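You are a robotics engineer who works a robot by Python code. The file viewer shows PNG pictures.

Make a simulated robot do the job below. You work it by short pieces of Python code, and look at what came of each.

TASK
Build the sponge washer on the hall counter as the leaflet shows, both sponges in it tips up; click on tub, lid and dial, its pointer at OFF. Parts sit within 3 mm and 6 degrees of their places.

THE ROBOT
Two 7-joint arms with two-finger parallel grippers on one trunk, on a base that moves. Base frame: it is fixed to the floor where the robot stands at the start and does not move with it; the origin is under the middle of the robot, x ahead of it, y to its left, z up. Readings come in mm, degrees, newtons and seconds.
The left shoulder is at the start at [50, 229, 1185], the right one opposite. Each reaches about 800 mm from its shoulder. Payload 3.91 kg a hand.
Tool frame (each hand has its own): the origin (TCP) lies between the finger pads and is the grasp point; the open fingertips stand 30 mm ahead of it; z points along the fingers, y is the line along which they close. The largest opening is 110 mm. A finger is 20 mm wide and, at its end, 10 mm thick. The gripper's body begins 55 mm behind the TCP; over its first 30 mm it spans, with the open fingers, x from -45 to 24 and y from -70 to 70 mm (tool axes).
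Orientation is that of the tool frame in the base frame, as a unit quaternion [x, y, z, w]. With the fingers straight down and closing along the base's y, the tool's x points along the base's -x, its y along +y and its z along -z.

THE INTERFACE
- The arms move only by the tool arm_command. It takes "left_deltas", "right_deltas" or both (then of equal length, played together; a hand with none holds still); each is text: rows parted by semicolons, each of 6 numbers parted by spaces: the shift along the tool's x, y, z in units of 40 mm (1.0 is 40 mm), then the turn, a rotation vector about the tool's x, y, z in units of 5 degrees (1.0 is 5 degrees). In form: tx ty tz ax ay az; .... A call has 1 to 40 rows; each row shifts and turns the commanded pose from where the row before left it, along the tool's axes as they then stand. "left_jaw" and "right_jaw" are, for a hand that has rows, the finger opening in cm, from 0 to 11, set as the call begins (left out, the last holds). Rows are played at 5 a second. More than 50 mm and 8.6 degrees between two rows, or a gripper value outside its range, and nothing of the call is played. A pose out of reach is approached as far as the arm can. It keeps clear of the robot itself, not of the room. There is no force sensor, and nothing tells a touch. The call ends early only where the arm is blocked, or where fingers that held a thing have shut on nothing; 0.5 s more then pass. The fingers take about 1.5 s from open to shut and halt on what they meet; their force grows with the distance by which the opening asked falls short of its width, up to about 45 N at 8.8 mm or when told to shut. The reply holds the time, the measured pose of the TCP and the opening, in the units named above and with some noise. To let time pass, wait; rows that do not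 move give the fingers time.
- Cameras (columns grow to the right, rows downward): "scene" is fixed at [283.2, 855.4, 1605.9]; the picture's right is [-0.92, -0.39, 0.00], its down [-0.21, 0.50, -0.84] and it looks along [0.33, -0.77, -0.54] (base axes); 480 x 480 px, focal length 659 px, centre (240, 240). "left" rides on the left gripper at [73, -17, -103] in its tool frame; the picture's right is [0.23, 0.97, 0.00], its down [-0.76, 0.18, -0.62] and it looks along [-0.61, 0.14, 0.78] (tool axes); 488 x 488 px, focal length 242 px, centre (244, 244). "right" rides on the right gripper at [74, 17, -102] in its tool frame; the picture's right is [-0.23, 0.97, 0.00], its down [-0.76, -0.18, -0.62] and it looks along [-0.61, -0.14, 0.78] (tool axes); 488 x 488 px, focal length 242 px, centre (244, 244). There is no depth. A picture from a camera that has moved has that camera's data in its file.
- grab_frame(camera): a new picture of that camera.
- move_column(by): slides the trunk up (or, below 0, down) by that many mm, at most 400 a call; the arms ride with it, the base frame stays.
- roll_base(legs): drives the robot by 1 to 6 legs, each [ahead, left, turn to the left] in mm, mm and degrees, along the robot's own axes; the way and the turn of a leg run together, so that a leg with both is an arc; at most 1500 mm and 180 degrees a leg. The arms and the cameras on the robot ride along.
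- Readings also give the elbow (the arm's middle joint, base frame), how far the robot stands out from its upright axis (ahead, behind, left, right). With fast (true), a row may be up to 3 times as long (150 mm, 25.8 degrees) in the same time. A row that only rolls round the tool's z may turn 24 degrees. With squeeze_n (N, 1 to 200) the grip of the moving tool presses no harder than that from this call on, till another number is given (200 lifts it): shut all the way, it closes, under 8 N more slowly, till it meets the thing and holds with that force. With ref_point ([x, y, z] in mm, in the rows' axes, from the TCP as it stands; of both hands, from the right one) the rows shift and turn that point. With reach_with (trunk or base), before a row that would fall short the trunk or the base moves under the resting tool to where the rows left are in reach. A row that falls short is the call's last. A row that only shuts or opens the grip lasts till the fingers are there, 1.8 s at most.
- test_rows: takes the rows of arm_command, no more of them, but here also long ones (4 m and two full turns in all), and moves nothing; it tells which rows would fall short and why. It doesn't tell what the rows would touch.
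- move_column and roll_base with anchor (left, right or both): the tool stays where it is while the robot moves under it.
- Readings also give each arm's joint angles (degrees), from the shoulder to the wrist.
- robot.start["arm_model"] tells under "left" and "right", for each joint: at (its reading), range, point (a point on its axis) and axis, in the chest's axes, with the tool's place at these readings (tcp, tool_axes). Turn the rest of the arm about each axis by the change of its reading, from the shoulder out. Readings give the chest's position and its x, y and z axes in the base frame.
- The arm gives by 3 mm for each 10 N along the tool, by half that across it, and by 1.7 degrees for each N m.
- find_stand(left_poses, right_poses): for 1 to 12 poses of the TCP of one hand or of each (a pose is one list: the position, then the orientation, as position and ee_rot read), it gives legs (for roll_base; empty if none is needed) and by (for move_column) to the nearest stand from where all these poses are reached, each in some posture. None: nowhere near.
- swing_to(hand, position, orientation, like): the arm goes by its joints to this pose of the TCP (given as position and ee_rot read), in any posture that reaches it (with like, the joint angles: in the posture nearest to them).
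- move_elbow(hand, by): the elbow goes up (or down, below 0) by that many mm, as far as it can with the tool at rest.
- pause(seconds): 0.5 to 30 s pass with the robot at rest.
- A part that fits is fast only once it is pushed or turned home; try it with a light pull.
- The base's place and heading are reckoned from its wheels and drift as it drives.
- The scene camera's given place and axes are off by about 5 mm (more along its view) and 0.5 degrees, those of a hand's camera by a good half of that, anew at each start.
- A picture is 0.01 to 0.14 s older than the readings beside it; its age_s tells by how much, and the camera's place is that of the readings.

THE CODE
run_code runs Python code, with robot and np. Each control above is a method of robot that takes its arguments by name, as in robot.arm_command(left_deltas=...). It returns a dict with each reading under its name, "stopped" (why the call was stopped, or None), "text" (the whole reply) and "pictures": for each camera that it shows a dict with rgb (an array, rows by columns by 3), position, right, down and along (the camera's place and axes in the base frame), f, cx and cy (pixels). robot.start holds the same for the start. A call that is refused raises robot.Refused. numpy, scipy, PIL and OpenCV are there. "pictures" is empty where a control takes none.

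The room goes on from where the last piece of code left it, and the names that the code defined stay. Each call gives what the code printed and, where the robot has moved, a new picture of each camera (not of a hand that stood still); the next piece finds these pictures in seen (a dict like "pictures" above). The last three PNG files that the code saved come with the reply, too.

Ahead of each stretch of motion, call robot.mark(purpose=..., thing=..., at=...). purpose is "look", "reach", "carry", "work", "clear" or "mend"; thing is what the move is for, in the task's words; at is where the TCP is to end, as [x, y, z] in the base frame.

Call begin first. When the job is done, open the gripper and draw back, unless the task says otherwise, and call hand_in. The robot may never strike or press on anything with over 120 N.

Request:
begin()

```text
The code runs in /workdir/runs/start0.
clock: 0.0
left_position: [390.8, 141.4, 1147.6]
left_ee_rot: [-0.001, 1.0, 0.0, 0.001]
left_gripper_width: 110.0
left_joint angles: [101.9, 39.2, -75.2, 109.7, -73.2, 107.4, -105.7]
left_elbow: [293.6, 411.3, 1243.2]
right_position: [320.4, -147.7, 1207.3]
right_ee_rot: [0.0, 1.0, 0.001, 0.0]
right_gripper_width: 110.0
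right_joint angles: [105.4, 39.7, -63.5, 117.0, -60.4, 115.2, -93.0]
right_elbow: [290.8, -410.7, 1258.7]
trunk travel left (down, up): [-405.0, 98.0]
robot x, y, heading: [-4.0, -0.4, 0.0]
stands out: [437.0, 295.0, 475.0, 482.0]
chest position: [0.3, -0.9, 1185.3]
chest axes: [[1.0, 0.0, 0.0], [0.0, 1.0, 0.0], [0.0, 0.0, 1.0]]
at 0 s; pictures: scene, right, left
```

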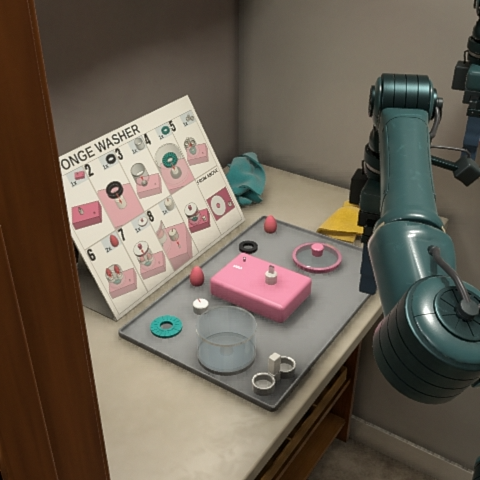

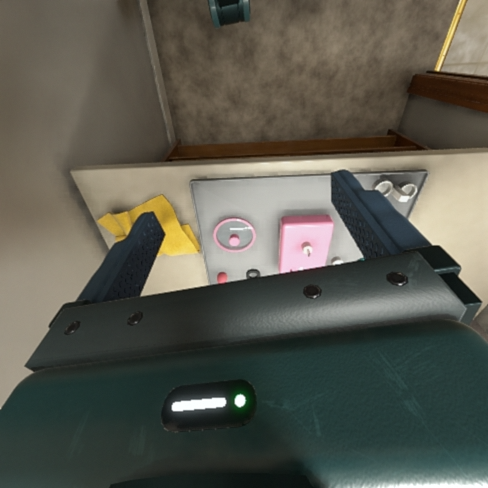

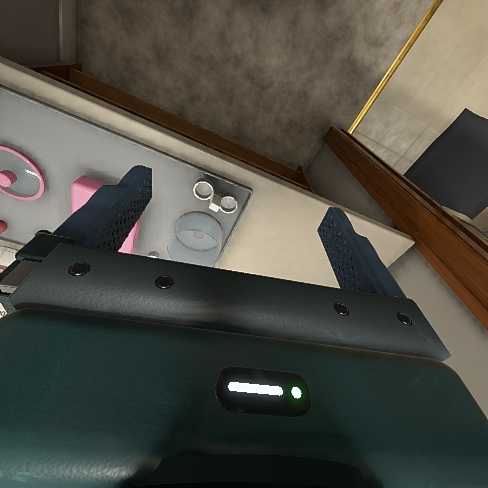

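```python
from PIL import Image
import cv2, json
print(robot.start.keys())
print(robot.start['arm_model'])
P=robot.start['pictures']
for k,p in P.items():
    print(k,{a:b for a,b in p.items() if a!='rgb'})
def crop(img,box,s,name):
    im=Image.fromarray(np.asarray(img).astype(np.uint8)).crop(box)
    im=im.resize((int(im.width*s),int(im.height*s)),Image.LANCZOS); im.save(name)
fr=[robot.grab_frame(camera='scene') for i in range(16)]
print(fr[0].keys(), fr[0]['text'])
ims=np.array([f['pictures']['scene']['rgb'] for f in fr]).astype(float)
print(ims.std(0).mean())
S0=ims.mean(0)
crop(S0,(50,85,260,325),5,'leaf.png')
crop(S0,(110,200,380,420),4,'tray.png')
```

```text
dict_keys(['stopped', 'text', 'clock', 'left_position', 'left_ee_rot', 'left_gripper_width', 'left_joint angles', 'left_elbow', 'right_position', 'right_ee_rot', 'right_gripper_width', 'right_joint angles', 'right_elbow', 'trunk travel left (down, up)', 'robot x, y, heading', 'stands out', 'chest position', 'chest axes', 'pictures', 'arm_model'])
{'left': {'at': [101.86, 39.24, -75.23, 109.67, -73.23, 107.42, -105.72], 'range': [[-66.0, 170.0], [-23.0, 147.0], [-147.0, 147.0], [2.0, 144.0], [-164.0, 164.0], [-115.0, 115.0], [-172.0, 172.0]], 'point': [[50.0, 164.6, 0.0], [50.0, 229.0, 0.0], [120.5, 287.8, 14.8], [295.9, 410.1, 56.8], [338.7, 328.9, 91.1], [391.6, 141.6, 152.3], [391.7, 141.6, 97.3]], 'axis': [[0.0, -1.0, 0.0], [-0.2055, 0.0, 0.9787], [-0.758, -0.6326, -0.1591], [0.3565, -0.1975, -0.9132], [-0.2593, 0.9181, -0.2998], [0.9623, 0.2721, 0.0009], [-0.001, 0.0002, 1.0]], 'slides': [False, False, False, False, False, False, False], 'tcp': [391.8, 141.5, -37.7], 'tool_axes': [[-1.0, -0.0012, -0.001], [-0.0012, 1.0, -0.0002], [0.001, -0.0002, -1.0]]}, 'right': {'at': [105.4, 39.68, -63.52, 117.03, -60.44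, 115.16, -93.05], 'range': [[-66.0, 170.0], [-23.0, 147.0], [-147.0, 147.0], [2.0, 144.0], [-164.0, 164.0], [-115.0, 115.0], [-172.0, 172.0]], 'point': [[50.0, -164.6, 0.0], [50.0, -229.0, 0.0], [119.0, -288.4, 19.0], [288.7, -413.2, 75.0], [310.4, -331.5, 124.8], [320.3, -147.1, 211.5], [320.3, -147.1, 156.5]], 'axis': [[0.0, -1.0, 0.0], [0.2656, 0.0, -0.9641], [0.7419, -0.6385, 0.2044], [-0.5122, -0.3431, 0.7873], [0.0482, 0.9038, 0.4253], [-0.9986, 0.0532, 0.0001], [0.0, 0.0001, -1.0]], 'slides': [False, False, False, False, False, False, False], 'tcp': [320.3, -147.1, 21.5], 'tool_axes': [[-1.0, 0.0001, 0.0], [0.0001, 1.0, 0.0001], [0.0, 0.0001, -1.0]]}}
scene {'position': array([ 283.2,  855.4, 1605.9]), 'right': array([-0.9216, -0.3881,  0.    ]), 'down': array([-0.2114,  0.5019, -0.8387]), 'along': array([ 0.3255, -0.7729, -0.5446]), 'f': 659.4, 'cx': 240.0, 'cy': 240.0, 'age_s': 0.028}
right {'position': array([ 247.5, -130.1, 1308.9]), 'right': array([ 0.2272,  0.9738, -0.0013]), 'down': array([ 0.7619, -0.1769,  0.623 ]), 'along': array([ 0.6065, -0.1426, -0.7822]), 'f': 241.8, 'cx': 244.0, 'cy': 244.0, 'age_s': 0.045}
left {'position': array([ 318.1,  124.1, 1250.5]), 'right': array([-2.299e-01,  9.732e-01, -1.000e-04]), 'down': array([0.7604, 0.1797, 0.6241]), 'along': array([ 0.6074,  0.1435, -0.7813]), 'f': 241.8, 'cx': 244.0, 'cy': 244.0, 'age_s': 0.045}
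dict_keys(['stopped', 'text', 'taken', 'pictures']) taken
0.7280077688370973
at 0 s; pictures: leaf.png, tray.png
```

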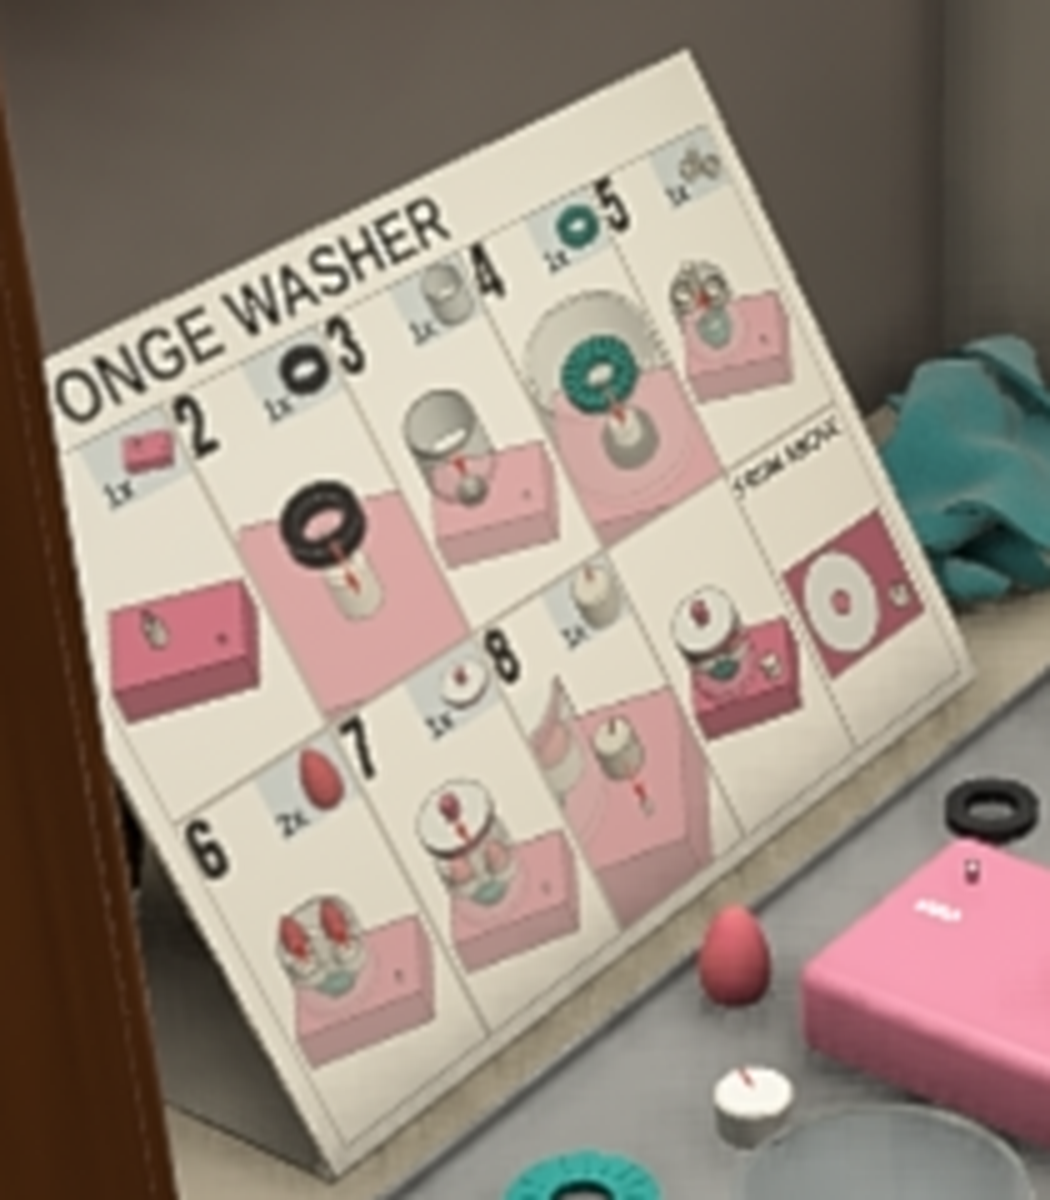

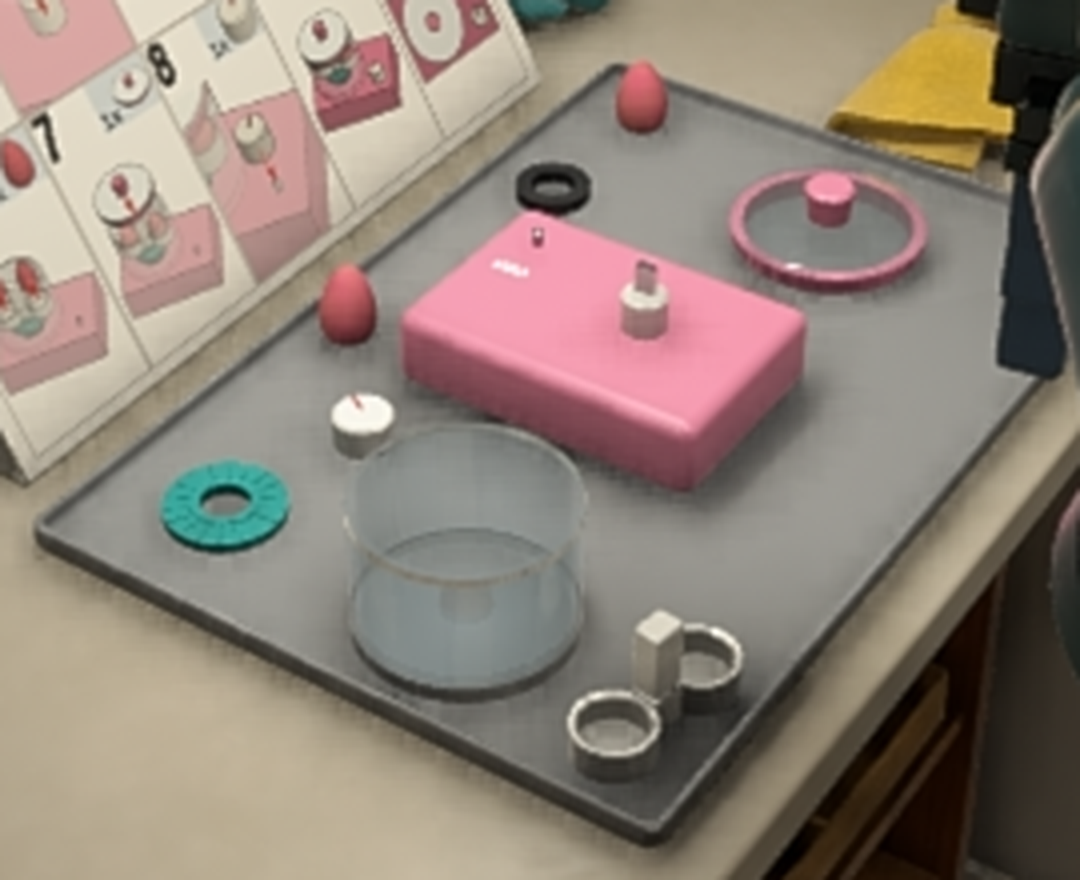

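```python
from scipy.spatial.transform import Rotation as Rot
def grab(cam,n=8):
    fr=[robot.grab_frame(camera=cam)['pictures'][cam] for i in range(n)]
    p=dict(fr[-1]); p['rgb']=np.mean([f['rgb'].astype(float) for f in fr],0)
    for k in ['position','right','down','along']:
        p[k]=np.mean([f[k] for f in fr],0)
    return p
def ray(p,u,v):
    d=np.array(p['along'])+(u-p['cx'])/p['f']*np.array(p['right'])+(v-p['cy'])/p['f']*np.array(p['down'])
    return np.array(p['position'],float),d/np.linalg.norm(d)
def proj(p,X):
    d=np.asarray(X,float)-p['position']
    z=d@p['along']
    return np.stack([p['cx']+p['f']*(d@p['right'])/z,p['cy']+p['f']*(d@p['down'])/z],-1)
def onz(p,u,v,z):
    o,d=ray(p,u,v); return o+d*(z-o[2])/d[2]
def tri(obs):
    A=np.zeros((3,3));b=np.zeros(3)
    for p,u,v in obs:
        o,d=ray(p,u,v);M=np.eye(3)-np.outer(d,d);A+=M;b+=M@o
    X=np.linalg.solve(A,b)
    return X,[np.round(proj(p,X)-[u,v],1) for p,u,v in obs]
np.set_printoptions(precision=2,suppress=True)
s0=grab('scene',16);l0=grab('left');r0=grab('right')
crop(r0['rgb'],(180,160,440,300),4,'r.png')
crop(l0['rgb'],(0,120,270,300),4,'l.png')
src=np.float32([[40,161],[187.5,94.5],[245,220],[117,320]])-0.5
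# top-left corner is hidden: from line intersection
def inter(a,b,c,d):
    l1=np.cross([*a,1],[*b,1]);l2=np.cross([*c,1],[*d,1]);x=np.cross(l1,l2);return x[:2]/x[2]
tl=inter((187.6,94.6),(59,157),(117,320),(72,238));print(tl)
src[0]=tl
H=cv2.getPerspectiveTransform(src,np.float32([[0,0],[1500,0],[1500,950],[0,950]]))
Image.fromarray(cv2.warpPerspective(s0['rgb'].astype(np.uint8),H,(1500,950),flags=cv2.INTER_LANCZOS4)).save('leaf.png')
```

```text
[ 34.16 169.05]
at 0 s; pictures: r.png, l.png, leaf.png
```

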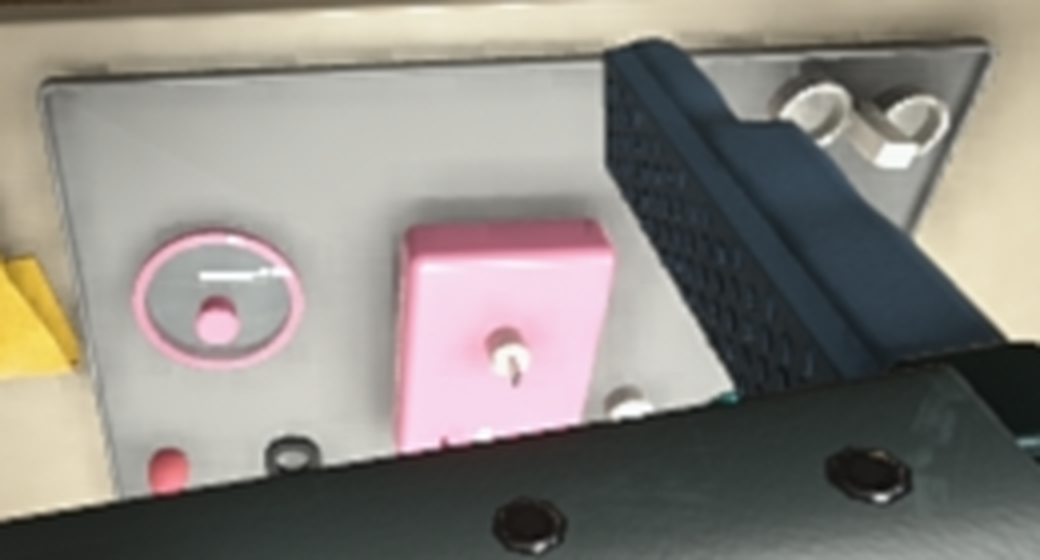

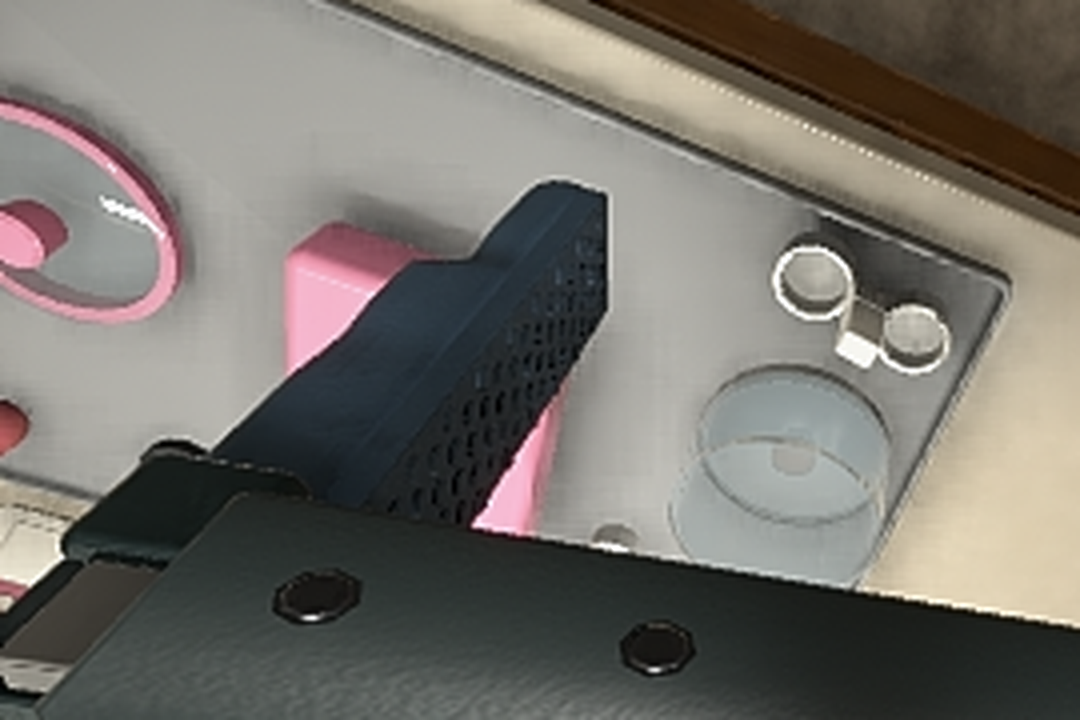

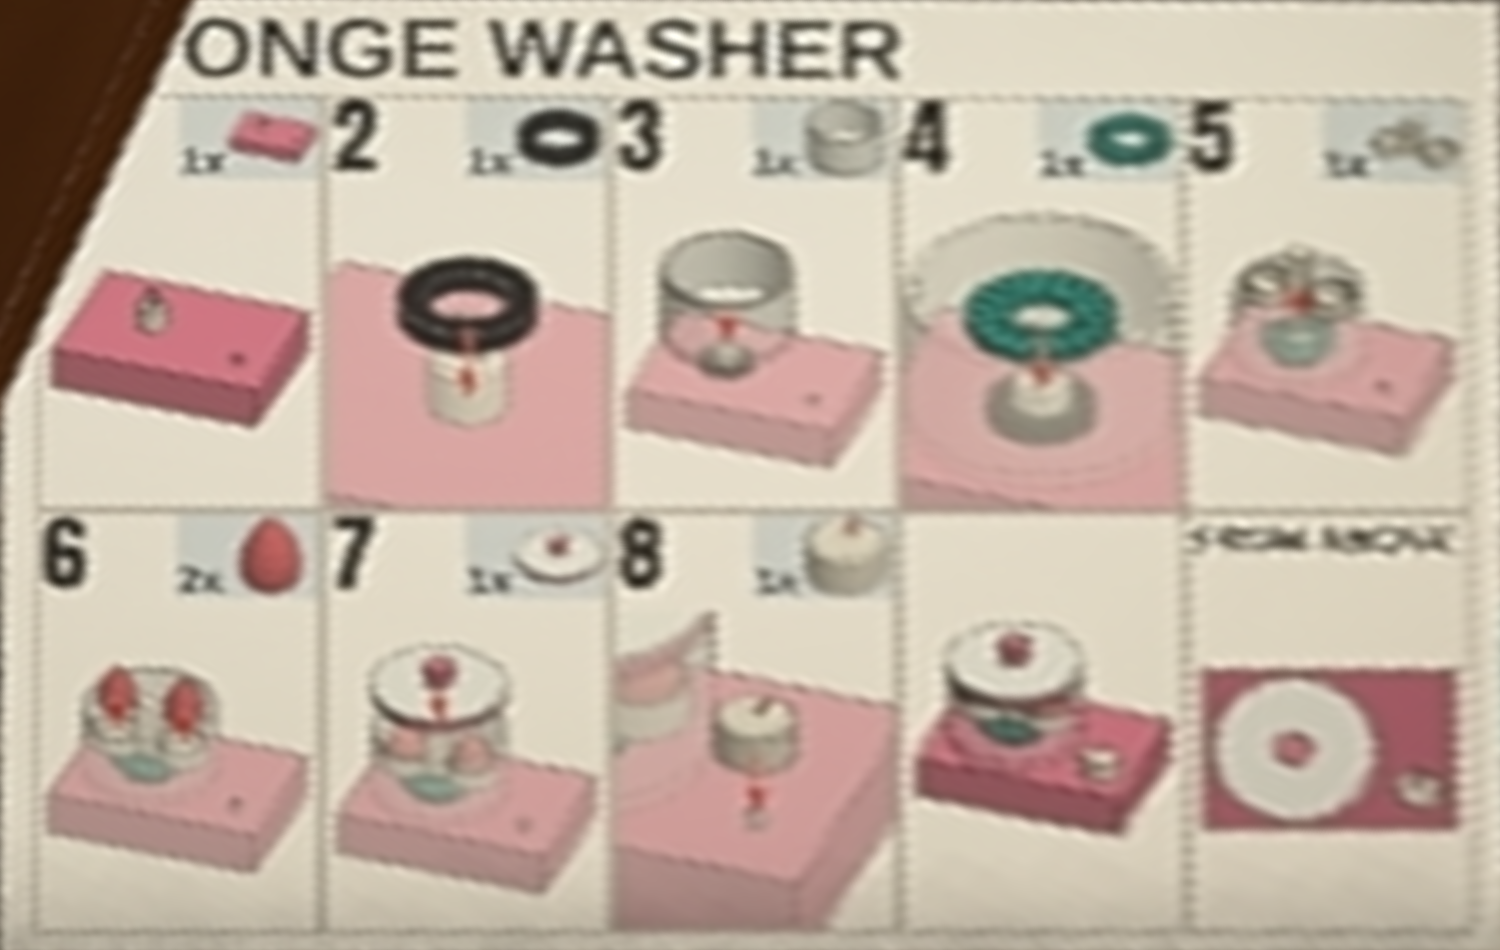

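```python
print('tray corner',tri([(s0,273.7,408),(l0,252,190),(r0,427.5,170.7)]))
print('post top',tri([(s0,275,356.7),(l0,214,207.5),(r0,404,198.7)]))
print('lid knob',tri([(s0,317.5,246.7),(l0,3,180),(r0,234.5,241.2)]))
print('boss top',tri([(s0,271.2,273.7),(r0,307.5,249.2)]))
print('ring',tri([(s0,110+553/4,200+182/4),(r0,180+293/4,160+458/4)]))
print('tub hole',tri([(s0,110+467/4,200+603/4),(l0,794/4,120+455/4)]))
print('cup1',tri([(s0,110+614/4,200+724/4),(l0,914/4,120+339/4)]))
print('cup2',tri([(s0,110+700/4,200+657/4),(l0,813/4,120+281/4)]))
crop(s0['rgb'],(180,210,350,330),7,'a.png')
crop(s0['rgb'],(140,290,310,410),7,'b.png')
```

```text
tray corner (array([510.54, 183.89, 839.98]), [array([-0.3, -0. ]), array([-0.4,  0.3]), array([ 0.3, -0.6])])
post top (array([534.32, 121.82, 885.72]), [array([-1.3, -0.9]), array([-0.2, -0.5]), array([ 0.3, -0.9])])
lid knob (array([ 572.16, -228.03,  870.42]), [array([-1.2, -0.8]), array([-1. , -0.7]), array([ 0.3, -0.9])])
boss top (array([612.2 , -71.23, 895.96]), [array([-0.5, -0.6]), array([ 0. , -0.6])])
ring (array([ 715.43, -213.94,  844.42]), [array([-0.3, -0.5]), array([ 0. , -0.4])])
tub hole (array([625.81, 100.79, 846.99]), [array([-0.4, -0.5]), array([ 0.2, -0.4])])
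cup1 (array([541.79, 147.7 , 852.53]), [array([-0.5, -0.4]), array([ 0.2, -0.5])])
cup2 (array([523.52,  98.16, 851.79]), [array([-0.6, -0.5]), array([ 0.3, -0.6])])
at 0 s; pictures: a.png, b.png
```

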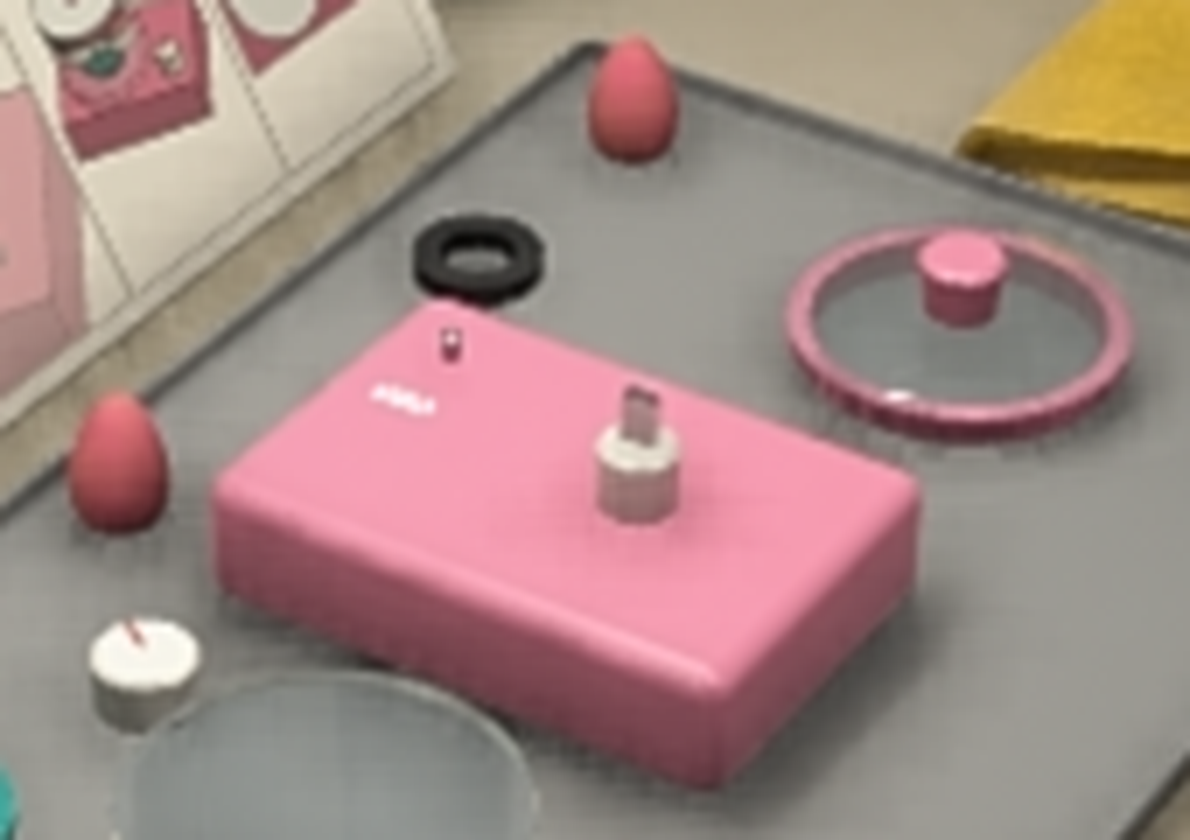

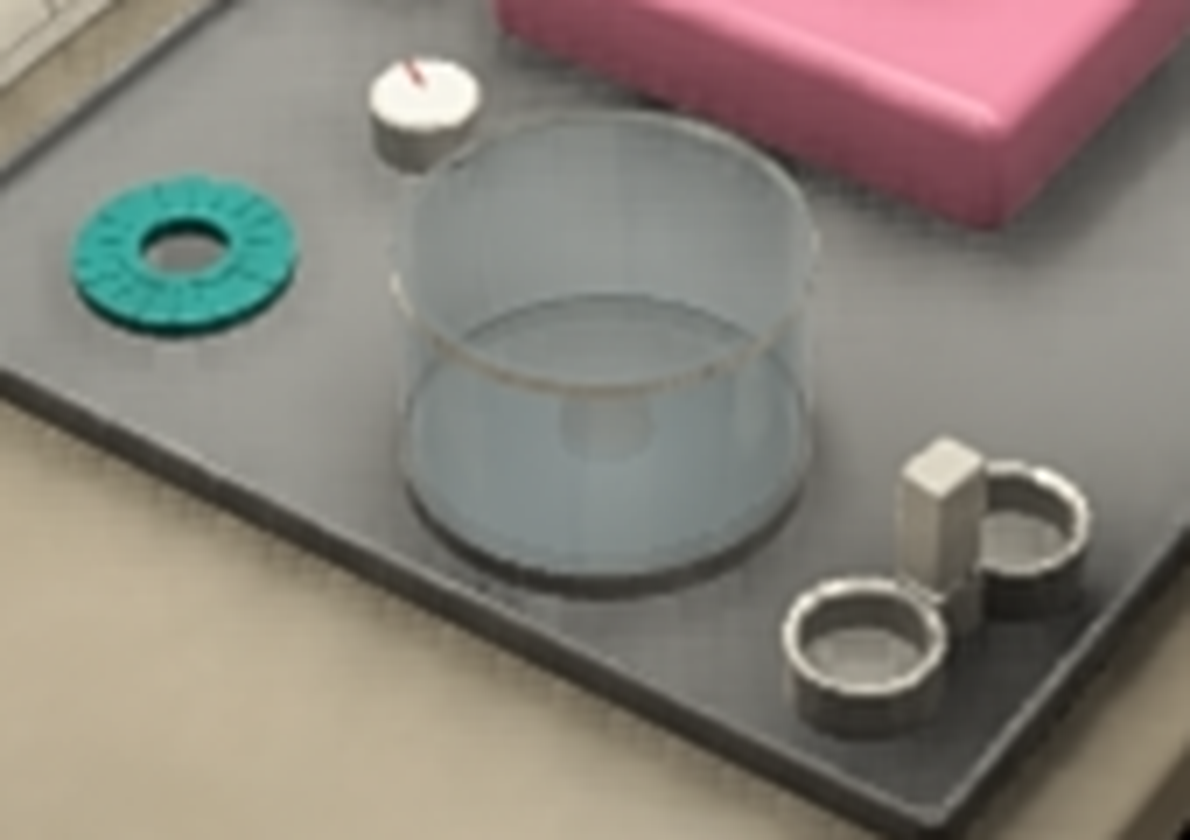

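```python
A=lambda x,y:(180+x/7,210+y/7)
B=lambda x,y:(140+x/7,290+y/7)
zt=836
print('sponge1 mid',onz(s0,*A(633,118),zt+14),'tip',onz(s0,*A(633,37),zt+38))
print('sponge2 mid',onz(s0,*A(119,483),zt+14),'tip',onz(s0,*A(119,393),zt+38))
print('dial top',onz(s0,*A(146,655),zt+17),'ptr',onz(s0,*A(127,622),zt+17), 'sides',onz(s0,*A(90,655),zt+17),onz(s0,*A(201,655),zt+17))
print('disc',onz(s0,*B(186,248),zt+6),onz(s0,*B(72,255),zt+6),onz(s0,*B(298,245),zt+6))
print('ring',onz(s0,*A(479,250),zt+8),onz(s0,*A(413,250),zt+8),onz(s0,*A(545,250),zt+8))
for n,q in dict(c1=(445,296),c2=(922,478),c3=(715,697),c4=(212,490),pin=(451,355),label=(404,400),bossbot=(638,497)).items():
    print(n,onz(s0,*A(*q),874))
print('base bottom',onz(s0,*A(712,792),zt))
print('tub rim',onz(s0,*B(390,255),900),onz(s0,*B(820,245),900),onz(s0,*B(600,110),900),onz(s0,*B(600,392),900))
print('tub bot front',onz(s0,*B(605,597),zt))
print('leaflet',onz(s0,117,320,832),onz(s0,245,220,832))
print('tray',onz(s0,119,332,840),onz(s0,265,216,840))
print('counter edge',onz(s0,260,470,832),onz(s0,372,325,832),onz(r0,72,170,832),onz(l0,414,242,832))
print('wheel',onz(r0,230,24,80))
for z in (1000,1030,1060): print('leaf top',z,onz(s0,187.6,94.6,z))
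D=[0,1,0,0]
print(robot.find_stand(left_poses=[[612,-71,900]+D,[612,-71,1030]+D,[730,125,866]+D,[533,123,900]+D,[750,-30,870]+D],right_poses=[[612,-71,900]+D,[612,-71,1030]+D,[715,-214,866]+D,[715,-310,870]+D,[572,-228,880]+D]))
crop(l0['rgb'],(0,140,488,340),3,'l.png')
crop(r0['rgb'],(0,140,488,340),3,'r.png')
```

```text
sponge1 mid [ 694.43 -291.32  850.  ] tip [ 698.09 -299.32  874.  ]
sponge2 mid [757.82 -57.86 850.  ] tip [760.98 -66.29 874.  ]
dial top [716.34  10.99 853.  ] ptr [726.99   0.4  853.  ] sides [729.8   16.66 853.  ] [703.13   5.43 853.  ]
disc [751.81  78.17 842.  ] [777.09  91.75 842.  ] [726.19  66.12 842.  ]
ring [ 713.79 -212.5   844.  ] [ 731.98 -204.84  844.  ] [ 695.59 -220.16  844.  ]
c1 [ 696.78 -144.87  874.  ]
c2 [ 545.95 -114.18  874.  ]
c3 [565.62  -5.59 874.  ]
c4 [718.55 -35.65 874.  ]
pin [ 684.01 -118.51  874.  ]
label [687.61 -93.59 874.  ]
bossbot [612.91 -76.75 874.  ]
base bottom [567.96 -13.72 836.  ]
tub rim [671.12 120.9  900.  ] [579.84  78.58 900.  ] [647.73  52.53 900.  ] [606.82 144.94 900.  ]
tub bot front [606.66 144.3  836.  ]
leaflet [848.06  89.57 832.  ] [ 767.55 -323.82  832.  ]
tray [821.63 124.18 840.  ] [ 727.56 -345.25  840.  ]
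counter edge [490.1  291.84 832.  ] [418.08 -76.41 832.  ] [ 351.38 -513.39  832.  ] [551.94 563.72 832.  ]
wheel [ 156.52 -164.75   80.  ]
leaf top 1000 [1033.45 -581.13 1000.  ]
leaf top 1030 [ 996.3  -510.01 1030.  ]
leaf top 1060 [ 959.16 -438.88 1060.  ]
{'stopped': None, 'text': 'legs: [[225.0, -75.0, 0.0]]\nby: -100.0', 'legs': [[225.0, -75.0, 0.0]], 'by': -100.0, 'pictures': {}}
at 0 s; pictures: scene, l.png, r.png
```

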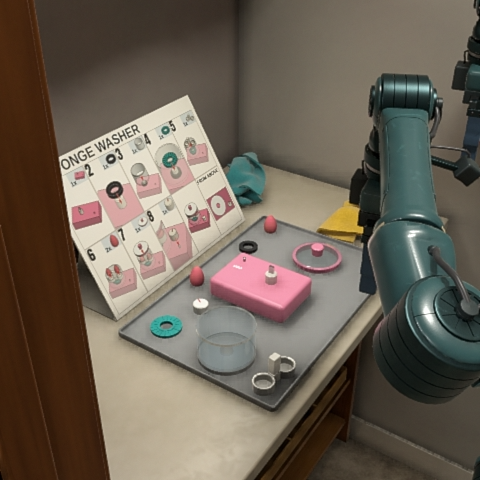

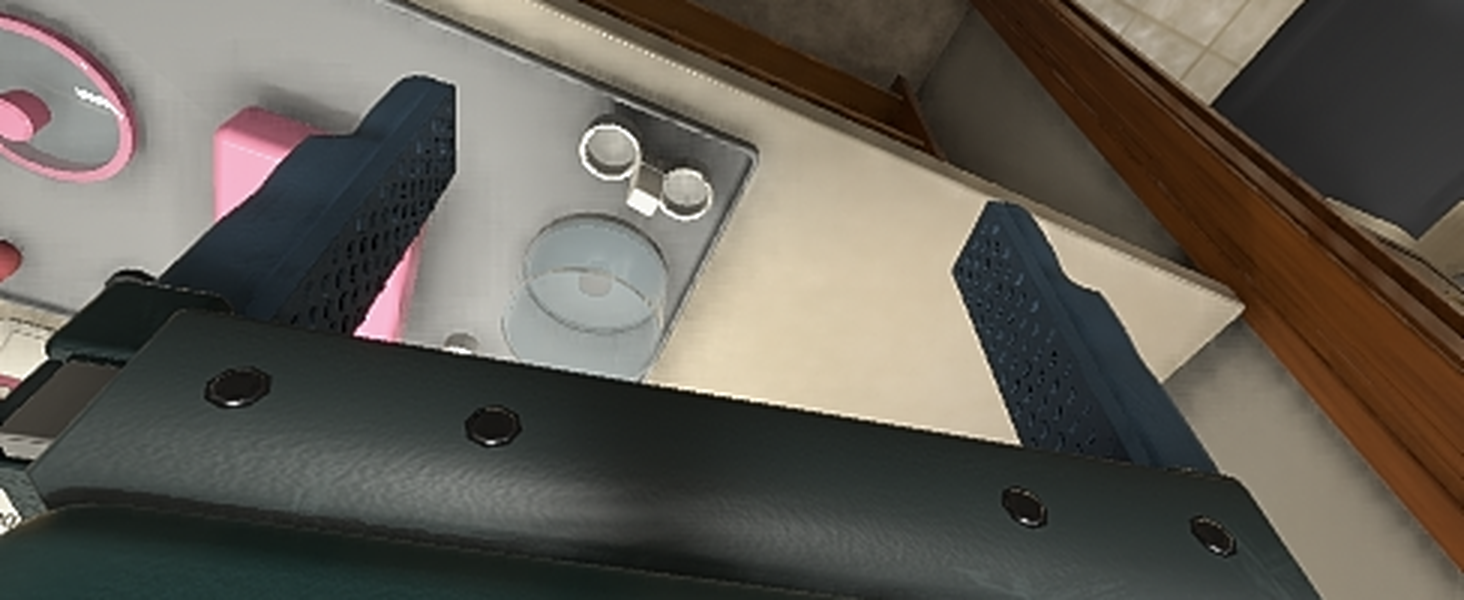

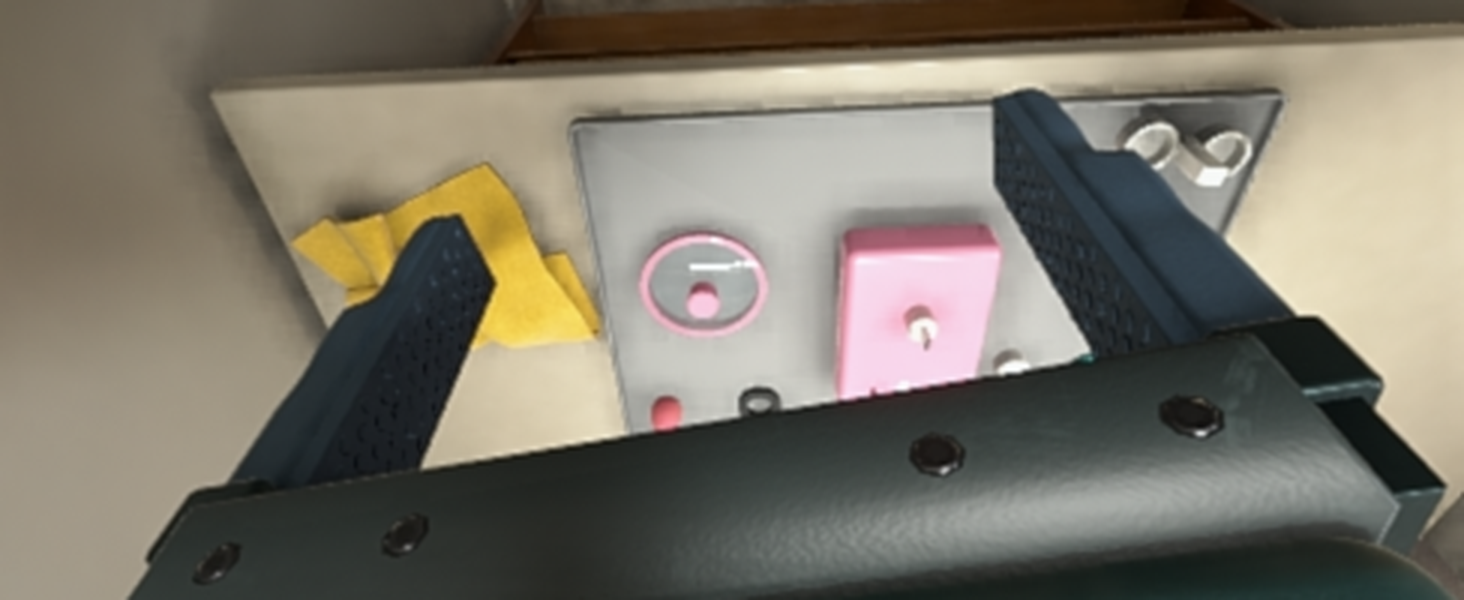

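```python
crop(r0['rgb'],(60,0,488,200),3,'r.png')
crop(l0['rgb'],(0,0,488,300),3,'l.png')
crop(s0['rgb'],(240,280,480,480),4,'a.png')
for q in [(148,0),(177,146)]: print('r wall floor',onz(r0,*q,0))
for q in [(76,0),(76,62)]: print('r wall floor (l)',onz(l0,*q,0))
for q in [(355,438),(450,478)]: print('r wall floor (s)',onz(s0,*q,0))
for q in [(348,135),(440,0),(330,127),(300,165)]: print('door',onz(l0,*q,0))
for q in [(437,70),(465,0),(413,75),(398,130)]: print('door r',onz(r0,*q,0))
# finger outline in the tool frame
camL=dict(position=np.array([73,-17,-103.]),f=241.8,cx=244,cy=244)
st=robot.start
def toolcam(p,pos,q):
    R=Rot.from_quat(q).as_matrix()
    return dict(position=R.T@(p['position']-np.array(pos)),right=R.T@p['right'],down=R.T@p['down'],along=R.T@p['along'],f=p['f'],cx=p['cx'],cy=p['cy'])
camL=toolcam(l0,st['left_position'],st['left_ee_rot']);camR=toolcam(r0,st['right_position'],st['right_ee_rot'])
np.set_printoptions(precision=4,suppress=True);print(camL,camR);np.set_printoptions(precision=2,suppress=True)
def onx(p,u,v,x):
    o,d=ray(p,u,v); return o+d*(x-o[0])/d[0]
for q in [(456,86),(415,75),(400,80),(354,135),(305,140),(265,185),(160,283),(990,203),(1025,210),(1068,278),(1102,293),(1150,375),(1218,470)]:
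    print(q,onx(camL,q[0]/3,140+q[1]/3,10))
print(onx(camL,456/3,140+172/3,-10),onx(camL,952/3,140+272/3,-10))
```

```text
r wall floor [  13.13 -455.58    0.  ]
r wall floor [ 544.57 -561.28    0.  ]
r wall floor (l) [ 317.93 -508.68    0.  ]
r wall floor (l) [ 512.81 -543.57    0.  ]
r wall floor (s) [ 487.44 -535.64    0.  ]
r wall floor (s) [ 199.23 -500.38    0.  ]
door [513.13 690.2    0.  ]
door [ 11.25 789.62   0.  ]
door [500.13 588.93   0.  ]
door [706.14 517.79   0.  ]
door r [502.13 679.72  -0.  ]
door r [289.51 728.2    0.  ]
door r [497.55 580.62   0.  ]
door r [724.01 551.86   0.  ]
{'position': array([  72.5285,  -17.1548, -103.0452]), 'right': array([ 0.228 ,  0.9737, -0.0004]), 'down': array([-0.762 ,  0.1782, -0.6226]), 'along': array([-0.6061,  0.1423,  0.7825]), 'f': 241.8, 'cx': 244.0, 'cy': 244.0} {'position': array([  72.9   ,   17.8032, -101.5646]), 'right': array([-0.2272,  0.9738,  0.0032]), 'down': array([-0.7619, -0.1757, -0.6234]), 'along': array([-0.6065, -0.1442,  0.7819]), 'f': 241.8, 'cx': 244.0, 'cy': 244.0}
(456, 86) [ 10.   -56.1   31.03]
(415, 75) [ 10.   -63.89  31.94]
(400, 80) [ 10.   -65.43  28.48]
(354, 135) [ 10.   -64.55   5.38]
(305, 140) [ 10.   -70.02   0.9 ]
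(265, 185) [ 10.   -69.21 -13.03]
(160, 283) [ 10.   -69.52 -36.19]
(990, 203) [10.   53.18 30.36]
(1025, 210) [10.   61.29 30.63]
(1068, 278) [10.   61.53  6.12]
(1102, 293) [10.   67.24  3.23]
(1150, 375) [ 10.    65.93 -18.87]
(1218, 470) [ 10.    66.98 -37.76]
[-10.   -56.86  33.47] [-10.    54.17  33.13]
at 0 s; pictures: r.png, l.png, a.png
```

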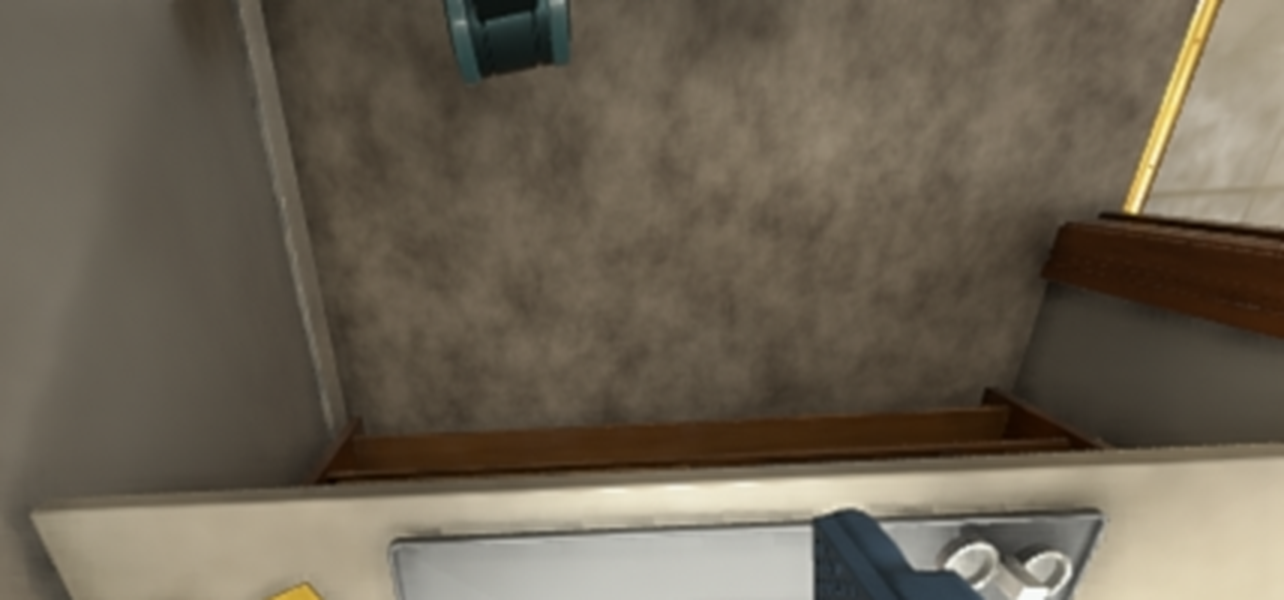

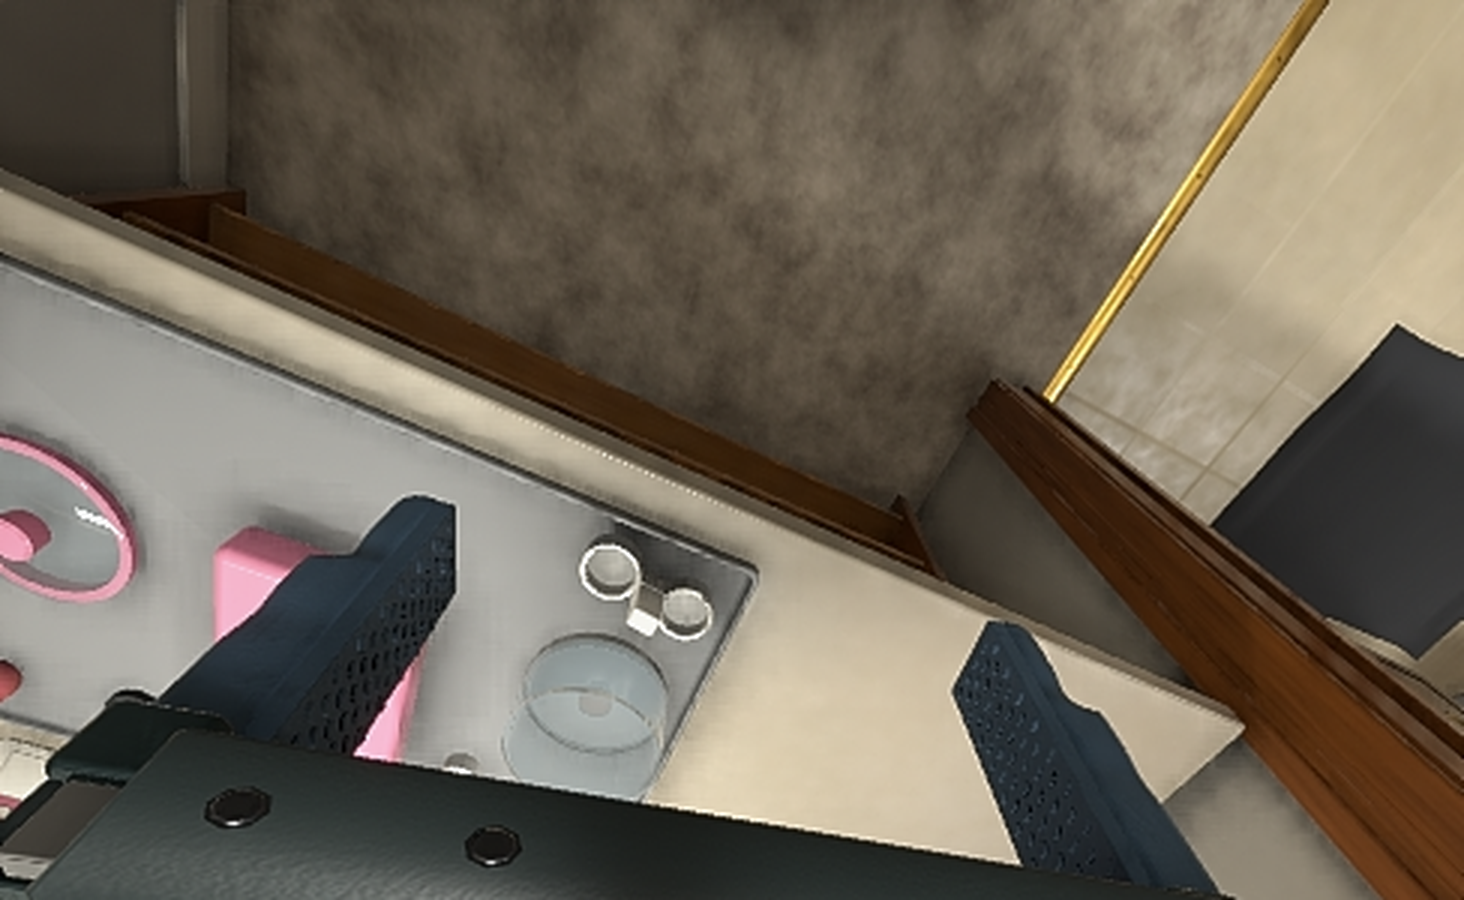

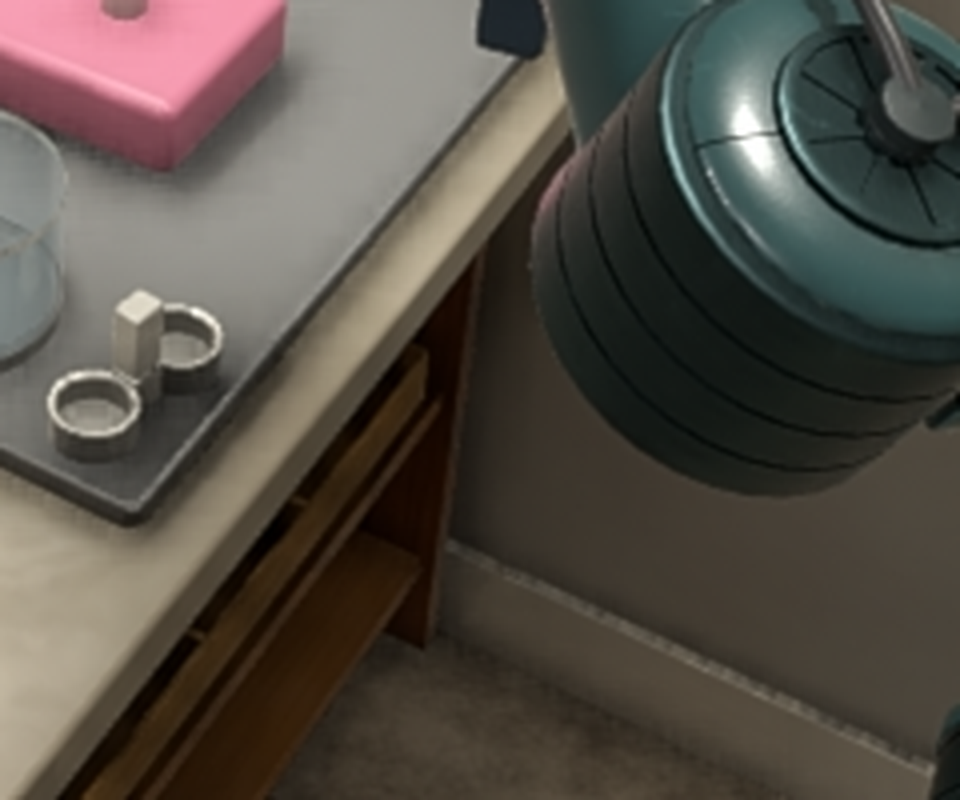

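```python
fr=[robot.grab_frame(camera='right')['pictures']['right'] for i in range(6)]
np.set_printoptions(precision=4,suppress=True)
for f in fr: print(f['position'],f['right'],f['along'],f['age_s'])
np.set_printoptions(precision=2,suppress=True)
print(robot.test_rows(right_deltas='-5 -1 5 0 0 0'))
AM=robot.start['arm_model']
def fk(h,q):
    m=AM[h];R=np.eye(3);t=np.zeros(3);pts=[];axs=[]
    for i in range(7):
        p=R@np.array(m['point'][i])+t;a=R@np.array(m['axis'][i]);a/=np.linalg.norm(a)
        pts.append(p);axs.append(a)
        Q=Rot.from_rotvec(a*np.radians(q[i]-m['at'][i])).as_matrix()
        R=Q@R;t=Q@(t-p)+p
    return R@np.array(m['tcp'])+t,R@np.array(m['tool_axes']).T,np.array(pts),np.array(axs)
for h in('left','right'):
    print(fk(h,st[h+'_joint angles'])[0]+st['chest position'],st[h+'_position'])
```

```text
[ 247.5 -130.1 1308.9] [ 0.2272  0.9738 -0.0013] [ 0.6065 -0.1426 -0.7822] 0.045
[ 247.5 -130.1 1308.9] [ 0.2272  0.9738 -0.0013] [ 0.6065 -0.1426 -0.7822] 0.045
[ 247.5 -130.1 1308.9] [ 0.2272  0.9738 -0.0013] [ 0.6065 -0.1426 -0.7822] 0.045
[ 247.5 -130.1 1308.9] [ 0.2272  0.9738 -0.0013] [ 0.6065 -0.1426 -0.7822] 0.045
[ 247.5 -130.1 1308.9] [ 0.2272  0.9738 -0.0013] [ 0.6065 -0.1426 -0.7822] 0.045
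[ 247.5 -130.1 1308.9] [ 0.2272  0.9738 -0.0013] [ 0.6065 -0.1426 -0.7822] 0.045
{'stopped': None, 'text': 'every row is in reach', 'every row is in reach': '', 'pictures': {}}
[ 391.88  140.21 1147.93] [390.8, 141.4, 1147.6]
[ 320.59 -148.2  1206.95] [320.4, -147.7, 1207.3]
at 0 s; pictures: scene
```

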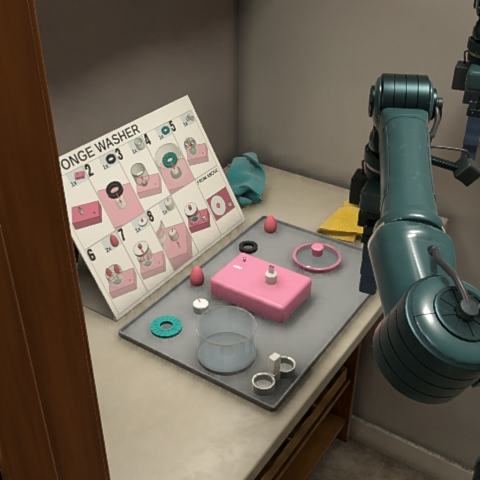

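```python
s0=grab('scene',32)
robot.mark(purpose='reach',thing='sponge washer parts on the hall counter',at=[501,-146,1207])
r=robot.roll_base(legs=[[222,110,-16]])
print(r['text']);last=r
```

```text
clock: 2.1
left_position: [652.6, 108.8, 1147.3]
left_ee_rot: [0.135, 0.991, 0.0, 0.0]
left_gripper_width: 110.0
left_joint angles: [101.9, 39.2, -75.2, 109.7, -73.2, 107.4, -105.7]
left_elbow: [632.5, 393.0, 1242.9]
right_position: [505.1, -148.9, 1207.7]
right_ee_rot: [0.135, 0.991, 0.0, 0.0]
right_gripper_width: 110.0
right_joint angles: [105.4, 39.7, -63.5, 117.0, -60.4, 115.2, -93.0]
right_elbow: [402.1, -396.1, 1259.8]
trunk travel left (down, up): [-405.0, 98.0]
robot x, y, heading: [234.8, 78.2, -15.6]
stands out: [437.0, 295.0, 475.0, 482.0]
chest position: [237.6, 78.6, 1184.5]
chest axes: [[0.9632, -0.2688, -0.0004], [0.2688, 0.9632, -0.0002], [0.0005, 0.0001, 1.0]]
at 2 s; pictures: scene, right, left
```

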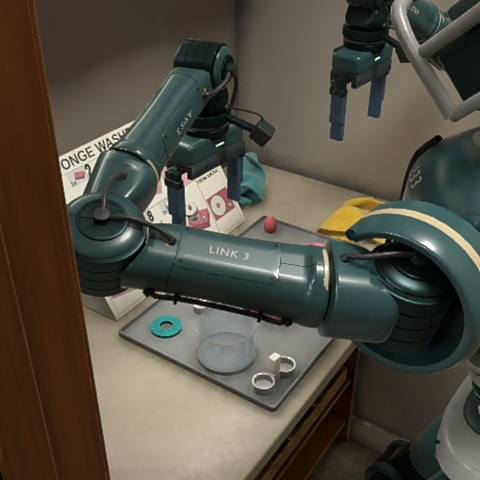

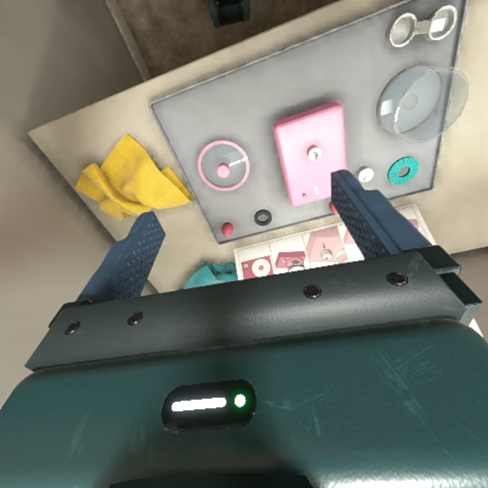

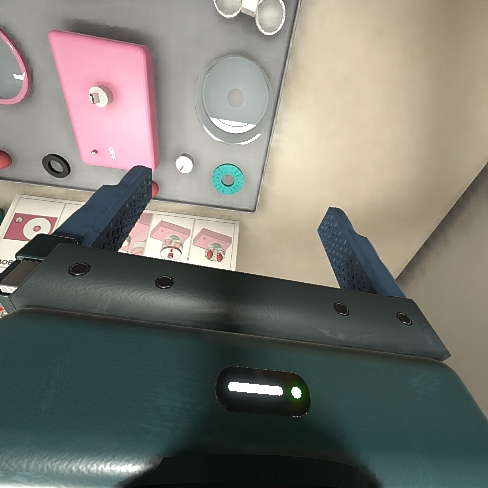

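```python
l1=grab('left',12);r1=grab('right',12);s1=grab('scene',8)
rd1=last
crop(l1['rgb'],(30,20,200,200),6,'l.png')
crop(l1['rgb'],(150,0,310,210),6,'a.png')
crop(r1['rgb'],(185,90,385,245),6,'r.png')
print(toolcam(l1,last['left_position'],last['left_ee_rot'])['position'],toolcam(r1,last['right_position'],last['right_ee_rot'])['position'])
```

```text
[  73.56  -16.16 -103.2 ] [  71.99   18.21 -101.1 ]
at 2 s; pictures: l.png, a.png, r.png
```

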